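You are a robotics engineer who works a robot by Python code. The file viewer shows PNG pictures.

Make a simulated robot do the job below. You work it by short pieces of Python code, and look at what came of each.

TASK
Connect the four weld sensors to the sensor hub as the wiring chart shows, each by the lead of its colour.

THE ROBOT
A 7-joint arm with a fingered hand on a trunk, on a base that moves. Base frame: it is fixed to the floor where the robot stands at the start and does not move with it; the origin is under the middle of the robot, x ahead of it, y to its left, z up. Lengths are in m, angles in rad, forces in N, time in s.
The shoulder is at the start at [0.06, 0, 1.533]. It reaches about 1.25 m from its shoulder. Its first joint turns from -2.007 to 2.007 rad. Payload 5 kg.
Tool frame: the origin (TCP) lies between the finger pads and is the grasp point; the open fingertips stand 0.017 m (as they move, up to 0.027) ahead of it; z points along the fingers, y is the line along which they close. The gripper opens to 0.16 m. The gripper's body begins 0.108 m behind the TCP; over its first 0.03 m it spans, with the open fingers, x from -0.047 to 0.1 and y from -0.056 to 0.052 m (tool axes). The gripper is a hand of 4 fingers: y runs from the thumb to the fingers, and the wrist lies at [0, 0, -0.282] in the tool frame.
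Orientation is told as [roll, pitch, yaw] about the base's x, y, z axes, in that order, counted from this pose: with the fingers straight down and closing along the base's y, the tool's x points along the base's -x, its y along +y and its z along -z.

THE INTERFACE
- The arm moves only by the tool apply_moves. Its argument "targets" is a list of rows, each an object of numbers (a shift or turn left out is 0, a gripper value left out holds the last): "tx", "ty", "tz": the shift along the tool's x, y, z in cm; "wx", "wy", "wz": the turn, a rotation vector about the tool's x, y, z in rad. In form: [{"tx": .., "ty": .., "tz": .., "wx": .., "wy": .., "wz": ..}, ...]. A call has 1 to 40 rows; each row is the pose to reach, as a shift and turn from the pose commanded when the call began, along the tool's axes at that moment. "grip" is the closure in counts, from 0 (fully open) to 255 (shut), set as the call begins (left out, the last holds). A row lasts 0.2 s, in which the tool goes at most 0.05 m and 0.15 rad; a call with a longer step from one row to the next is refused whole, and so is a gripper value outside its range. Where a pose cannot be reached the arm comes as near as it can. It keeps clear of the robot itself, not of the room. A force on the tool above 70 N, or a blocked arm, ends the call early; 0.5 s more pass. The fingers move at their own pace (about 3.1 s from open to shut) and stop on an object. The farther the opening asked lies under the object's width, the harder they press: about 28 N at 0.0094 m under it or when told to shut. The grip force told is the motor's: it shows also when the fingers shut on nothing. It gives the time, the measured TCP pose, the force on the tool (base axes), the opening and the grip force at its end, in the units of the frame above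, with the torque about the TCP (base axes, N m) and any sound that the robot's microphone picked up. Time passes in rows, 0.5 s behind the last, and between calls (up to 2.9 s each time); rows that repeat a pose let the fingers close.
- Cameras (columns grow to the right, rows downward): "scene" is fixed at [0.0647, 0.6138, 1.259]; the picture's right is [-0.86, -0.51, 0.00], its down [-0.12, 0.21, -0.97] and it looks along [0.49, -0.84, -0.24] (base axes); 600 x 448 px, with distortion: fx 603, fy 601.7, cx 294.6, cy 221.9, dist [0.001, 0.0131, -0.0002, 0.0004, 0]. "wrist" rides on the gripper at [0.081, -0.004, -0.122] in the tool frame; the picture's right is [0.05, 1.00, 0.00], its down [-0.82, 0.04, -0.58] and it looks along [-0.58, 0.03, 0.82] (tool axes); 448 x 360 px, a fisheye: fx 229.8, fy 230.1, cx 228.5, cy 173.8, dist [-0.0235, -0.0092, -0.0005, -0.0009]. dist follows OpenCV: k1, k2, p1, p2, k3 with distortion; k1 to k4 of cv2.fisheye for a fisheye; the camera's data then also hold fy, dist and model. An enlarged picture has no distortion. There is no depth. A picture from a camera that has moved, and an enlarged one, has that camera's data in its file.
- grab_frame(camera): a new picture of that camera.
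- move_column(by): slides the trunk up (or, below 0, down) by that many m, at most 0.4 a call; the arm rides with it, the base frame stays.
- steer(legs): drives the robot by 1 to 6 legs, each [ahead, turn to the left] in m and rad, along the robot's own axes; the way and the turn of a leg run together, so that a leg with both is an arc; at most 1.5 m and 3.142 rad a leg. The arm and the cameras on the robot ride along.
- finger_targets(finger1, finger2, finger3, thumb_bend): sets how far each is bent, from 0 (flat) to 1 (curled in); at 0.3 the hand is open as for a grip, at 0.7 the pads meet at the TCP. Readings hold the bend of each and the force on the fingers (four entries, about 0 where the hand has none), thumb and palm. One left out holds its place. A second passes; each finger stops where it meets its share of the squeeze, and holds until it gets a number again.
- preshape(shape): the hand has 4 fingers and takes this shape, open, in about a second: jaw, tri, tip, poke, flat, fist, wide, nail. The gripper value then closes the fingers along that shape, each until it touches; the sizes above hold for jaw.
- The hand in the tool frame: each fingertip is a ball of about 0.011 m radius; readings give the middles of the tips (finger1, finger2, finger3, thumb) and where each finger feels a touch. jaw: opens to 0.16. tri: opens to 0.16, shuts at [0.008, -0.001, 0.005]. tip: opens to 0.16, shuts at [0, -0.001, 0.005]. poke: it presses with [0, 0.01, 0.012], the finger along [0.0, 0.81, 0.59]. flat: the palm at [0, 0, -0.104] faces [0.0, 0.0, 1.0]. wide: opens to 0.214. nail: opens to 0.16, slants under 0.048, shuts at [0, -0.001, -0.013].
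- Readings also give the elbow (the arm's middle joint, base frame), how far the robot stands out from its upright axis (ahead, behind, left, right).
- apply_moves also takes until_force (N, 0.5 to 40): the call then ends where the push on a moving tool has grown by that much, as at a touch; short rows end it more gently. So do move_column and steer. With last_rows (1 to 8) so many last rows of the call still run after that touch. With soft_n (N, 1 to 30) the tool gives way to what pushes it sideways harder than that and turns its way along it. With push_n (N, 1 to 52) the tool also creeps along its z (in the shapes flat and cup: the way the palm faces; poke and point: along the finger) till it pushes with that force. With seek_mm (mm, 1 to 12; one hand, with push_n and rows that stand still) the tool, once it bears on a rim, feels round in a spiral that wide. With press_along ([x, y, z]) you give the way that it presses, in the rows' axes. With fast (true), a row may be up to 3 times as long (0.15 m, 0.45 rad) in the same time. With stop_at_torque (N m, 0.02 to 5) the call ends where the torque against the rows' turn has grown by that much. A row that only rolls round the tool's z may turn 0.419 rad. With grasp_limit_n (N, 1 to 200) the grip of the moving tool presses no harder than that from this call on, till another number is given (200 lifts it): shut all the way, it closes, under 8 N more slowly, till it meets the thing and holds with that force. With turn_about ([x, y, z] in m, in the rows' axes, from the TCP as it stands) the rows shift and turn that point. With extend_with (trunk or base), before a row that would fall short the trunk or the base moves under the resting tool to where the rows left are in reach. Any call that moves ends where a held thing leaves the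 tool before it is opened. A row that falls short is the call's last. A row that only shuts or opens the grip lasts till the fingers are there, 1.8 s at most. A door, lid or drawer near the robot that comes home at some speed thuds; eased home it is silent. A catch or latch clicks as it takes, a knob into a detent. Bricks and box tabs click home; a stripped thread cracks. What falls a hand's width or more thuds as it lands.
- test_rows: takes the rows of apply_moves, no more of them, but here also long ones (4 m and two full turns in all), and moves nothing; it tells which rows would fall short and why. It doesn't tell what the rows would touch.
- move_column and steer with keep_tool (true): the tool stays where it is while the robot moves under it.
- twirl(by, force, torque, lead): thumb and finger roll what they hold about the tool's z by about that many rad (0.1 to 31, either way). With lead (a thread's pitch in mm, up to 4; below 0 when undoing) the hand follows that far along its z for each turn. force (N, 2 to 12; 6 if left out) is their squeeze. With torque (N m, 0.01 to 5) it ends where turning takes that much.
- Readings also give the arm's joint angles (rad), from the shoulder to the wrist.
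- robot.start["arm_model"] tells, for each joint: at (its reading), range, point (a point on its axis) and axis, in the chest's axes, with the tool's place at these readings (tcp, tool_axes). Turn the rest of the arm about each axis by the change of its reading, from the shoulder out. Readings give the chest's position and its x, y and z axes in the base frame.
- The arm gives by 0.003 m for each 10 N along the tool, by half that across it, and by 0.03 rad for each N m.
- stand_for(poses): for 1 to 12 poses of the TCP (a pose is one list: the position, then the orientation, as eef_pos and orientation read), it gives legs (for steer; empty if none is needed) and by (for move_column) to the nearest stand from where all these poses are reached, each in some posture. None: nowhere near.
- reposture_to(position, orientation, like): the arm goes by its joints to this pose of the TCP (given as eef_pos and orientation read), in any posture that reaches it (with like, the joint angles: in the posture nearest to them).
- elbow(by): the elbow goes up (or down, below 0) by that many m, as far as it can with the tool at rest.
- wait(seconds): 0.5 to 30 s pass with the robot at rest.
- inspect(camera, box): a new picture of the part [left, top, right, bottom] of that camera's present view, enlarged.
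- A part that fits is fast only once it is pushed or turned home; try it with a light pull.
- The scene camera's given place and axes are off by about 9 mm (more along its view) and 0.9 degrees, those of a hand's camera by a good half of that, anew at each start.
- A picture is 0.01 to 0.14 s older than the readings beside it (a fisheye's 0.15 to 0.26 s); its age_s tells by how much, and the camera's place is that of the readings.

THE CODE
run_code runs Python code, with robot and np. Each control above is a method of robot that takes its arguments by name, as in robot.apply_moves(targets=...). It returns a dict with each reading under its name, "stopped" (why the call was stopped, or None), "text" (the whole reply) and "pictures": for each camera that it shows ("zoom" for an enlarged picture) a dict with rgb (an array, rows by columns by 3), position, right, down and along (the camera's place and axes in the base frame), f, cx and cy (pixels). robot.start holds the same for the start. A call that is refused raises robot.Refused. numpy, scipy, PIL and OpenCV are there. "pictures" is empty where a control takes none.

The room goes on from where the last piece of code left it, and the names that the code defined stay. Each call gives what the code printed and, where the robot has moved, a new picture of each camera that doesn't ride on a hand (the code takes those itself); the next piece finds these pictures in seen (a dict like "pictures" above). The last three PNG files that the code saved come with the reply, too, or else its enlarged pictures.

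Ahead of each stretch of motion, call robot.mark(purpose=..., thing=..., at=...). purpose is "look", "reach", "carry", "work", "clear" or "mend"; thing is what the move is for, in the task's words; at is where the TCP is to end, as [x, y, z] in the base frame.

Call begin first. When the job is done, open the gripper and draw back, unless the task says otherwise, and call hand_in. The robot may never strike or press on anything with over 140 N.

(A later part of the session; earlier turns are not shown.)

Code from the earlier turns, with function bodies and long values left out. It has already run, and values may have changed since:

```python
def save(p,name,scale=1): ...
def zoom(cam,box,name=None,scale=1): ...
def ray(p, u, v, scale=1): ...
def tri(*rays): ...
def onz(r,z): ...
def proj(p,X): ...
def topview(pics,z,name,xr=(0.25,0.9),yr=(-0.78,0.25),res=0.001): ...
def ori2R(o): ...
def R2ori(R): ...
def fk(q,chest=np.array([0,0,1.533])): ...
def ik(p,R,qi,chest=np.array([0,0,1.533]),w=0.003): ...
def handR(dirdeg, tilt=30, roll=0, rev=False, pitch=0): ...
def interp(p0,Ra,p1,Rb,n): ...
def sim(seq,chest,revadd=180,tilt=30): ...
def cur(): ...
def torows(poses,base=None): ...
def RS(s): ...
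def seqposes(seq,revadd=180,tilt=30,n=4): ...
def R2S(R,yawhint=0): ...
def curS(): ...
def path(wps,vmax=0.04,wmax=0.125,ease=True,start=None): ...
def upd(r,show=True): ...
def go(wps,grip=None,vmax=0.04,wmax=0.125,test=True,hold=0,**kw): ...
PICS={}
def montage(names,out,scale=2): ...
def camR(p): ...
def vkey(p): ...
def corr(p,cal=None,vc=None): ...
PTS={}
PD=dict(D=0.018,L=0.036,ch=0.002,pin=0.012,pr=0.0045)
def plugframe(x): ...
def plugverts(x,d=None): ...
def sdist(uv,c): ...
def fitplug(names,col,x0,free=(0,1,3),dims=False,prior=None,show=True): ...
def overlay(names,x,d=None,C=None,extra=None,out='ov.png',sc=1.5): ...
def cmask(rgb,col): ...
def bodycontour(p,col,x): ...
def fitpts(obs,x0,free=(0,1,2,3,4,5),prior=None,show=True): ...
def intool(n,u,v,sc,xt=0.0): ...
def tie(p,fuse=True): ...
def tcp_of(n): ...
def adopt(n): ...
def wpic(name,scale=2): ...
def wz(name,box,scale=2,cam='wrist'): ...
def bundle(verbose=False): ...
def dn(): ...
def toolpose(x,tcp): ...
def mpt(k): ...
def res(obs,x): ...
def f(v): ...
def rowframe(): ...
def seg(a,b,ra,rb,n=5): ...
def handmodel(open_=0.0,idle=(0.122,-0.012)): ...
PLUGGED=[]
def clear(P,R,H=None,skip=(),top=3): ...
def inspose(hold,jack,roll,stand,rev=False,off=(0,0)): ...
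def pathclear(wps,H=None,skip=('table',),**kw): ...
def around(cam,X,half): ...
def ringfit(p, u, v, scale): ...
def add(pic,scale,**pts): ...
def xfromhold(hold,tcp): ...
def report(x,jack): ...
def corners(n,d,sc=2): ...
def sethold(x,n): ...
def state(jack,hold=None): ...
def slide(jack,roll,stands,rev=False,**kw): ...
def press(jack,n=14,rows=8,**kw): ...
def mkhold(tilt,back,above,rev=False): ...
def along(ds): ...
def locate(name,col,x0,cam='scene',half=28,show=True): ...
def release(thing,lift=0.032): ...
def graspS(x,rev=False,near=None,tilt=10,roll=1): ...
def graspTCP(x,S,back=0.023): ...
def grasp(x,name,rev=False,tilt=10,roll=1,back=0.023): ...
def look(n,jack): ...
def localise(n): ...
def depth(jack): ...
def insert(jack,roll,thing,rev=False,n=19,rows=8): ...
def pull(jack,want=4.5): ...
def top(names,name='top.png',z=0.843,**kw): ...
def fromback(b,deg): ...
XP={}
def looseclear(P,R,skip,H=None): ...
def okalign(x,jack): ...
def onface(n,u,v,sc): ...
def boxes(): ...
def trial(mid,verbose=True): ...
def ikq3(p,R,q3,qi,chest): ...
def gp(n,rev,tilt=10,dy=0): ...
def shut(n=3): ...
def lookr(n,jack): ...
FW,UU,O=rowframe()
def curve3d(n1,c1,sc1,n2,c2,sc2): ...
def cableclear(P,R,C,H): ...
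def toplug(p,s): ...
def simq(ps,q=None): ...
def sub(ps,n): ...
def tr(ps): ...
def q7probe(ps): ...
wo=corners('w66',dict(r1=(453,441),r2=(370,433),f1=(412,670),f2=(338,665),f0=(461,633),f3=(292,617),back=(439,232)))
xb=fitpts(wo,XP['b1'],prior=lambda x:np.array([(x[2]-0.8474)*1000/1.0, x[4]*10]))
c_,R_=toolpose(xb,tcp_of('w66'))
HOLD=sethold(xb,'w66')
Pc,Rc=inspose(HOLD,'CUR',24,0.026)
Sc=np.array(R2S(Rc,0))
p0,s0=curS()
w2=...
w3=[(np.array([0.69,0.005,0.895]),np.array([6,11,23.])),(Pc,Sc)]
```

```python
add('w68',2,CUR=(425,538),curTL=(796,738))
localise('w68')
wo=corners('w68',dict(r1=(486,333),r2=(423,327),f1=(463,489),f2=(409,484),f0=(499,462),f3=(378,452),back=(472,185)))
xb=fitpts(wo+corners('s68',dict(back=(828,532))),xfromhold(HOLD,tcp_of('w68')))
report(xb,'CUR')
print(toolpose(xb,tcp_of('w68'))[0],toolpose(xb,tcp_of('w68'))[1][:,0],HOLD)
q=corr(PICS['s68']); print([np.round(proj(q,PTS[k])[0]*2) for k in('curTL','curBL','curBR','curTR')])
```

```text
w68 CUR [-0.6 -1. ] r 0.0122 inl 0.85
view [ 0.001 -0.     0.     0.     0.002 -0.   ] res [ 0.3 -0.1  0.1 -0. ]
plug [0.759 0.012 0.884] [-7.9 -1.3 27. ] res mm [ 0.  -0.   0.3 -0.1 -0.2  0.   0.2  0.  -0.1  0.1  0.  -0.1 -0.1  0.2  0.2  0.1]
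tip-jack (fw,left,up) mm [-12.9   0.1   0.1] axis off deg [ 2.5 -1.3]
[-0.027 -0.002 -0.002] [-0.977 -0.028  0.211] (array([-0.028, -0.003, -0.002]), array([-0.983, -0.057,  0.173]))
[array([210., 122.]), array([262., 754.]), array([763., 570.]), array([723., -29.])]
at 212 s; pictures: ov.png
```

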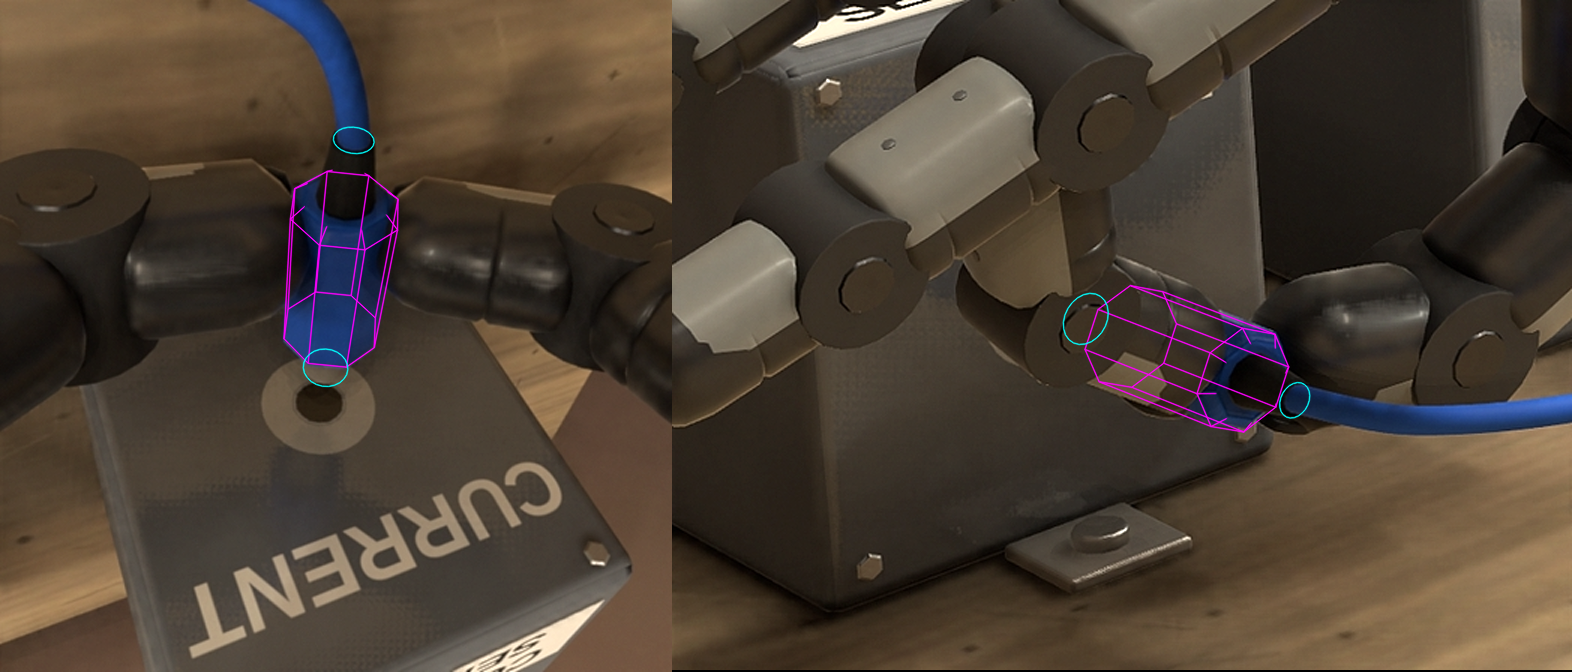

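```python
HOLD=sethold(xb,'w68')
P,R=inspose(HOLD,'CUR',24,0.0); cl=clear(P,R,handmodel(0),top=3); print(cl, R2S(R,0))
if cl[0][0]>5:
    ok=insert('CUR',24,'plug of the blue lead into the CURRENT sensor')
    print(ok)
    if ok:
        pull('CUR',5); PLUGGED.append('CUR')
_=wz('w70',around('wrist',PTS['CUR']-0.02*FW,70))
```

```text
[(12.8, 'thumb', 'cur'), (17.0, 'f2', 'cur'), (19.8, 'thumb', 'wire')] [-8.655 12.898 23.99 ]
t 214.8 pos [0.754 0.018 0.878] S [-8.9 13.1 24.1] F [-0.8, -2.0, 0.4] M [0.0, -0.04, 0.01] w 0.1329 gf 24.1 q [-0.274, 1.176, -0.513, 1.808, -1.335, -0.812, 0.201] stop stopped in row 11: the force on the tool changed by as much as was asked; the commanded pose now lies on the row's line, as far along as the tool got
   > touch: [-, [-0.0002, 0.0067, -0.0129], -, [0.0007, -0.0107, -0.0121]]
   > joints allow a turn about the tool's z of: [2.793, -3.491]
   > stopped in row 11: the force on the tool changed by as much as was asked; the commanded pose now lies on the row's line, as far along as the tool got
front-jack mm [-5.5 -0.   0.1] F(fw,l,up) [-0.4 -2.1  0.4] fingers [0.1, 22.5, 0.0, 0.0, 24.2, 0.1]
t 216.6 pos [0.761 0.017 0.876] S [-8.9 13.1 24.1] F [-18.6, 0.0, -0.4] M [0.03, -0.18, -0.09] w 0.1328 gf 24.8 q [-0.269, 1.183, -0.513, 1.785, -1.353, -0.81, 0.222] stop None
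   > mean force: [-12.26, -0.68, -0.1]
   > touch: [-, [0.0003, 0.0071, -0.0128], -, [0.0005, -0.0096, -0.0136]]
   > joints allow a turn about the tool's z of: [2.793, -3.491]
   > heard: snap
front-jack mm [ 1.3  0.1 -1.3] F(fw,l,up) [-18.3  -3.4  -0.4] fingers [0.0, 23.3, 0.1, 0.0, 26.5, 0.0]
True
t 217.9 pos [0.758 0.016 0.876] S [-8.8 13.1 23.9] F [4.4, -4.0, -1.1] M [0.03, 0.04, 0.01] w 0.1329 gf 23.9 q [-0.271, 1.178, -0.511, 1.794, -1.347, -0.808, 0.211] stop None
   > mean force: [3.91, -3.81, -0.7]
   > touch: [-, [-0.0002, 0.007, -0.0139], -, [0.0005, -0.0098, -0.0122]]
   > joints allow a turn about the tool's z of: [2.793, -3.491]
front-jack mm [-1.2 -0.8 -1. ] F(fw,l,up) [ 5.1 -3.1 -1.1] fingers [0.0, 22.2, 0.0, 0.1, 25.5, 0.0]
at 218 s; pictures: scene, w70.png
```

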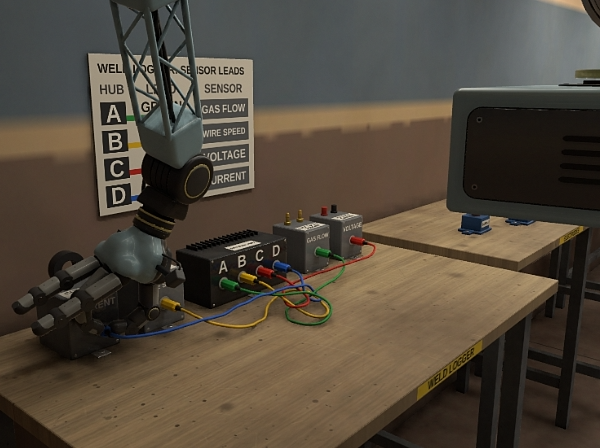

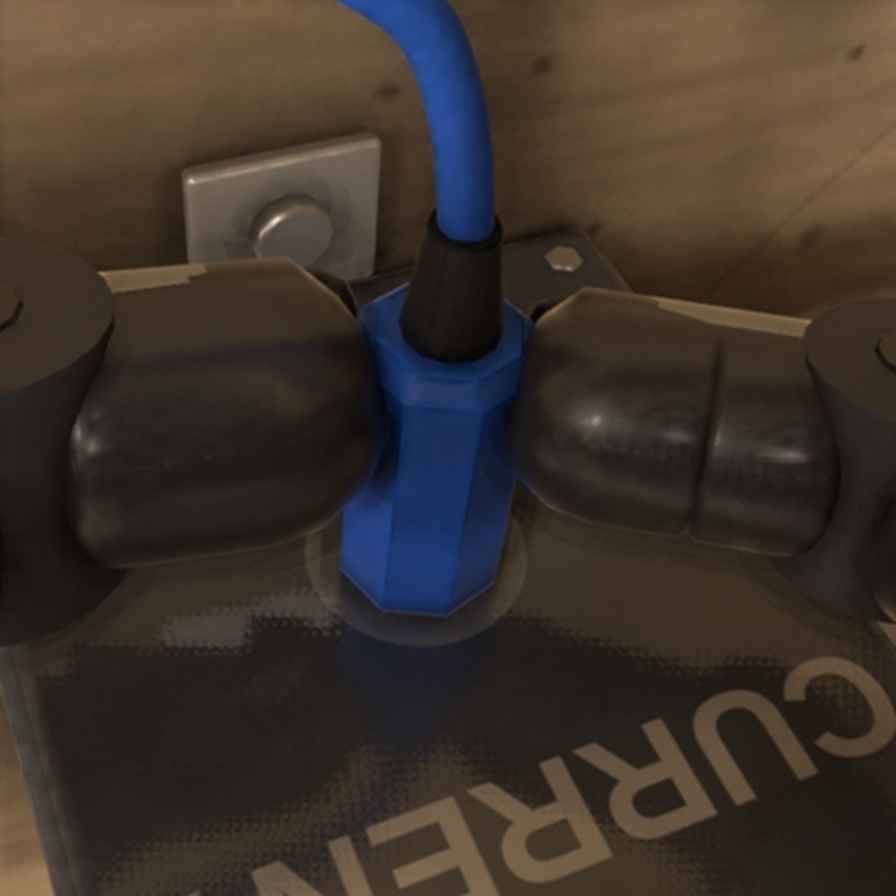

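```python
release('plug of the blue lead in the CURRENT sensor')
p0,s0=curS()
w4=[(p0+[-0.04,0.0,0.07],s0+[0,-2,-4]),(np.array([0.56,0.03,1.10]),np.array([-8,5,12.]))]
if pathclear(w4,handmodel(0.02))>5:
    robot.mark(purpose='clear',thing='the wired sensors and hub',at=[0.56,0.03,1.10])
    go(w4,grip=0,vmax=0.03,hold=2)
_=wz('f1',[25,250,215,370],2,cam='scene')
_=wz('f2',[205,225,385,335],2,cam='scene')
```

```text
t 219.7 pos [0.747 0.007 0.905] S [-8.9 13.1 24.1] F [1.0, 0.1, 0.7] M [-0.02, 0.02, 0.02] w 0.0286 gf 0.1 q [-0.269, 1.124, -0.531, 1.847, -1.377, -0.82, 0.208] stop None
   > joints allow a turn about the tool's z of: [2.793, -3.491]
rows 8 least clearance (33.2, 'thumb', 'wire') row 0 table mm [ 60  97 131 162 191 217 240 250]
t 222.7 pos [0.561 0.03  1.101] S [-8.  5. 12.] F [-0.5, -0.1, 0.0] M [0.02, -0.01, 0.01] w 0.1597 gf 0.0 q [-0.648, 0.634, -0.82, 2.306, -1.878, -0.684, 0.539] stop None
   > mean force: [-0.06, -0.15, 0.03]
   > joints allow a turn about the tool's z of: [2.443, -4.363]
at 223 s; pictures: scene, f1.png, f2.png
```

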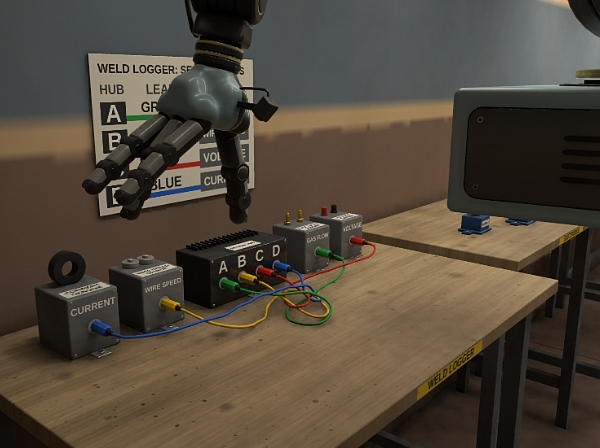

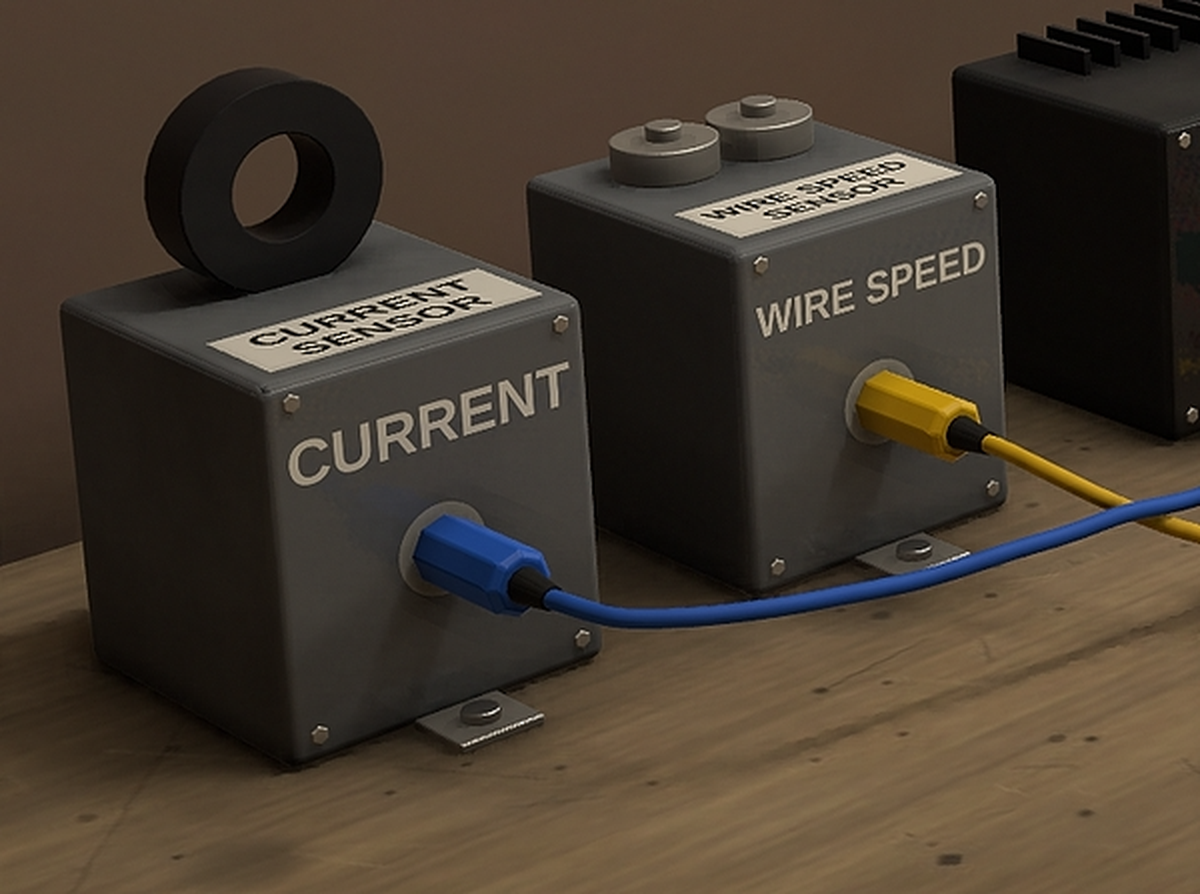

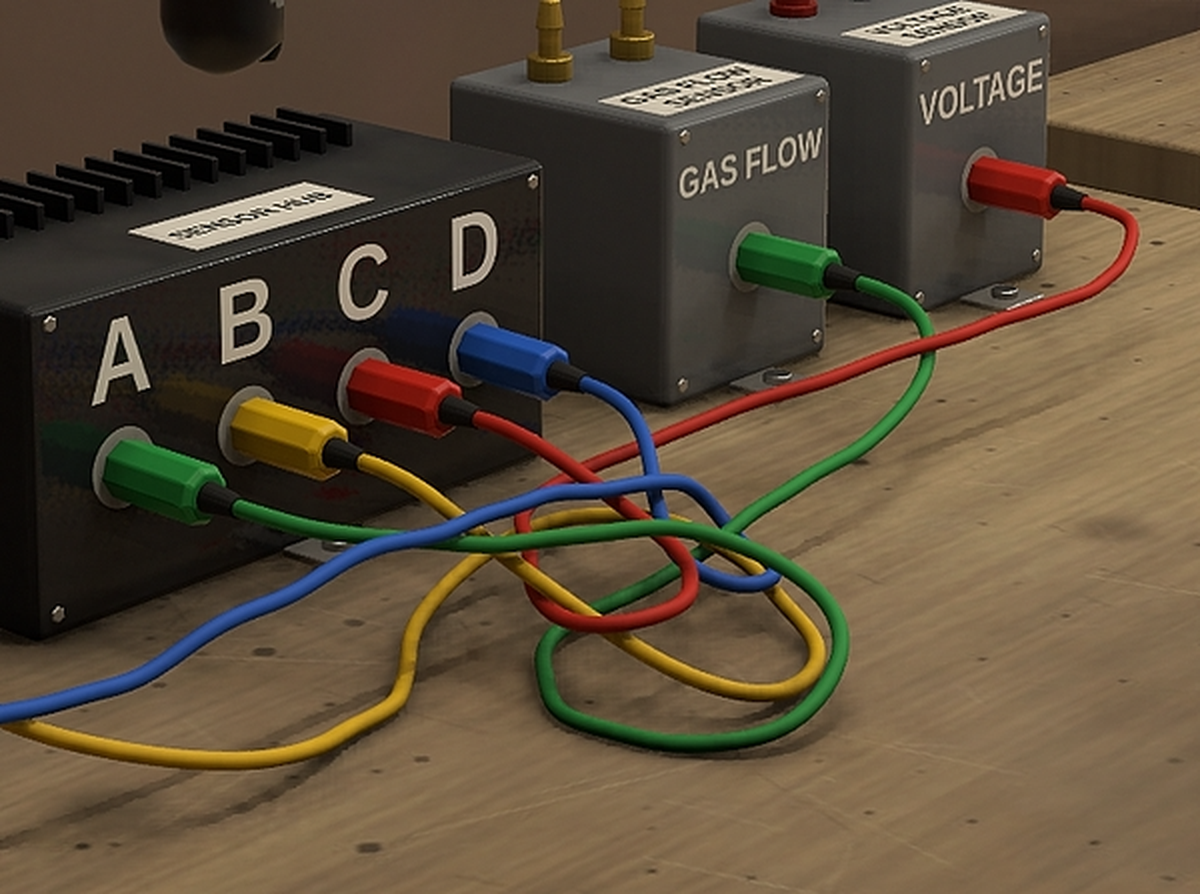

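```python
obs={'CUR':('f1',548,599),'WIRE':('f1',986,443),'A':('f2',233,505),'B':('f2',359,460),'C':('f2',475,417),'D':('f2',583,381),'GAS':('f2',857,280),'VOLT':('f2',1084,200)}
for j,(n,u,v) in obs.items():
    q=corr(PICS[n]); ss=np.linspace(-0.01,0.015,251)
    e=[np.linalg.norm(proj(q,PTS[j]-(PD['L']+PD['bk']+s)*FW)[0]-[(u+.5)/2-.5,(v+.5)/2-.5]) for s in ss]
    print(j,'stands out mm',round(ss[int(np.argmin(e))]*1000,1),'res px',round(min(e),1))
```

```text
CUR stands out mm 0.8 res px 0.1
WIRE stands out mm 0.0 res px 0.5
A stands out mm -0.5 res px 1.4
B stands out mm 0.2 res px 0.5
C stands out mm -0.1 res px 0.2
D stands out mm -0.3 res px 1.2
GAS stands out mm -0.7 res px 0.9
VOLT stands out mm -0.5 res px 0.7
at 223 s; pictures: none, as the robot has not moved
```

Request:
hand_in()

```text
Handed in.
```

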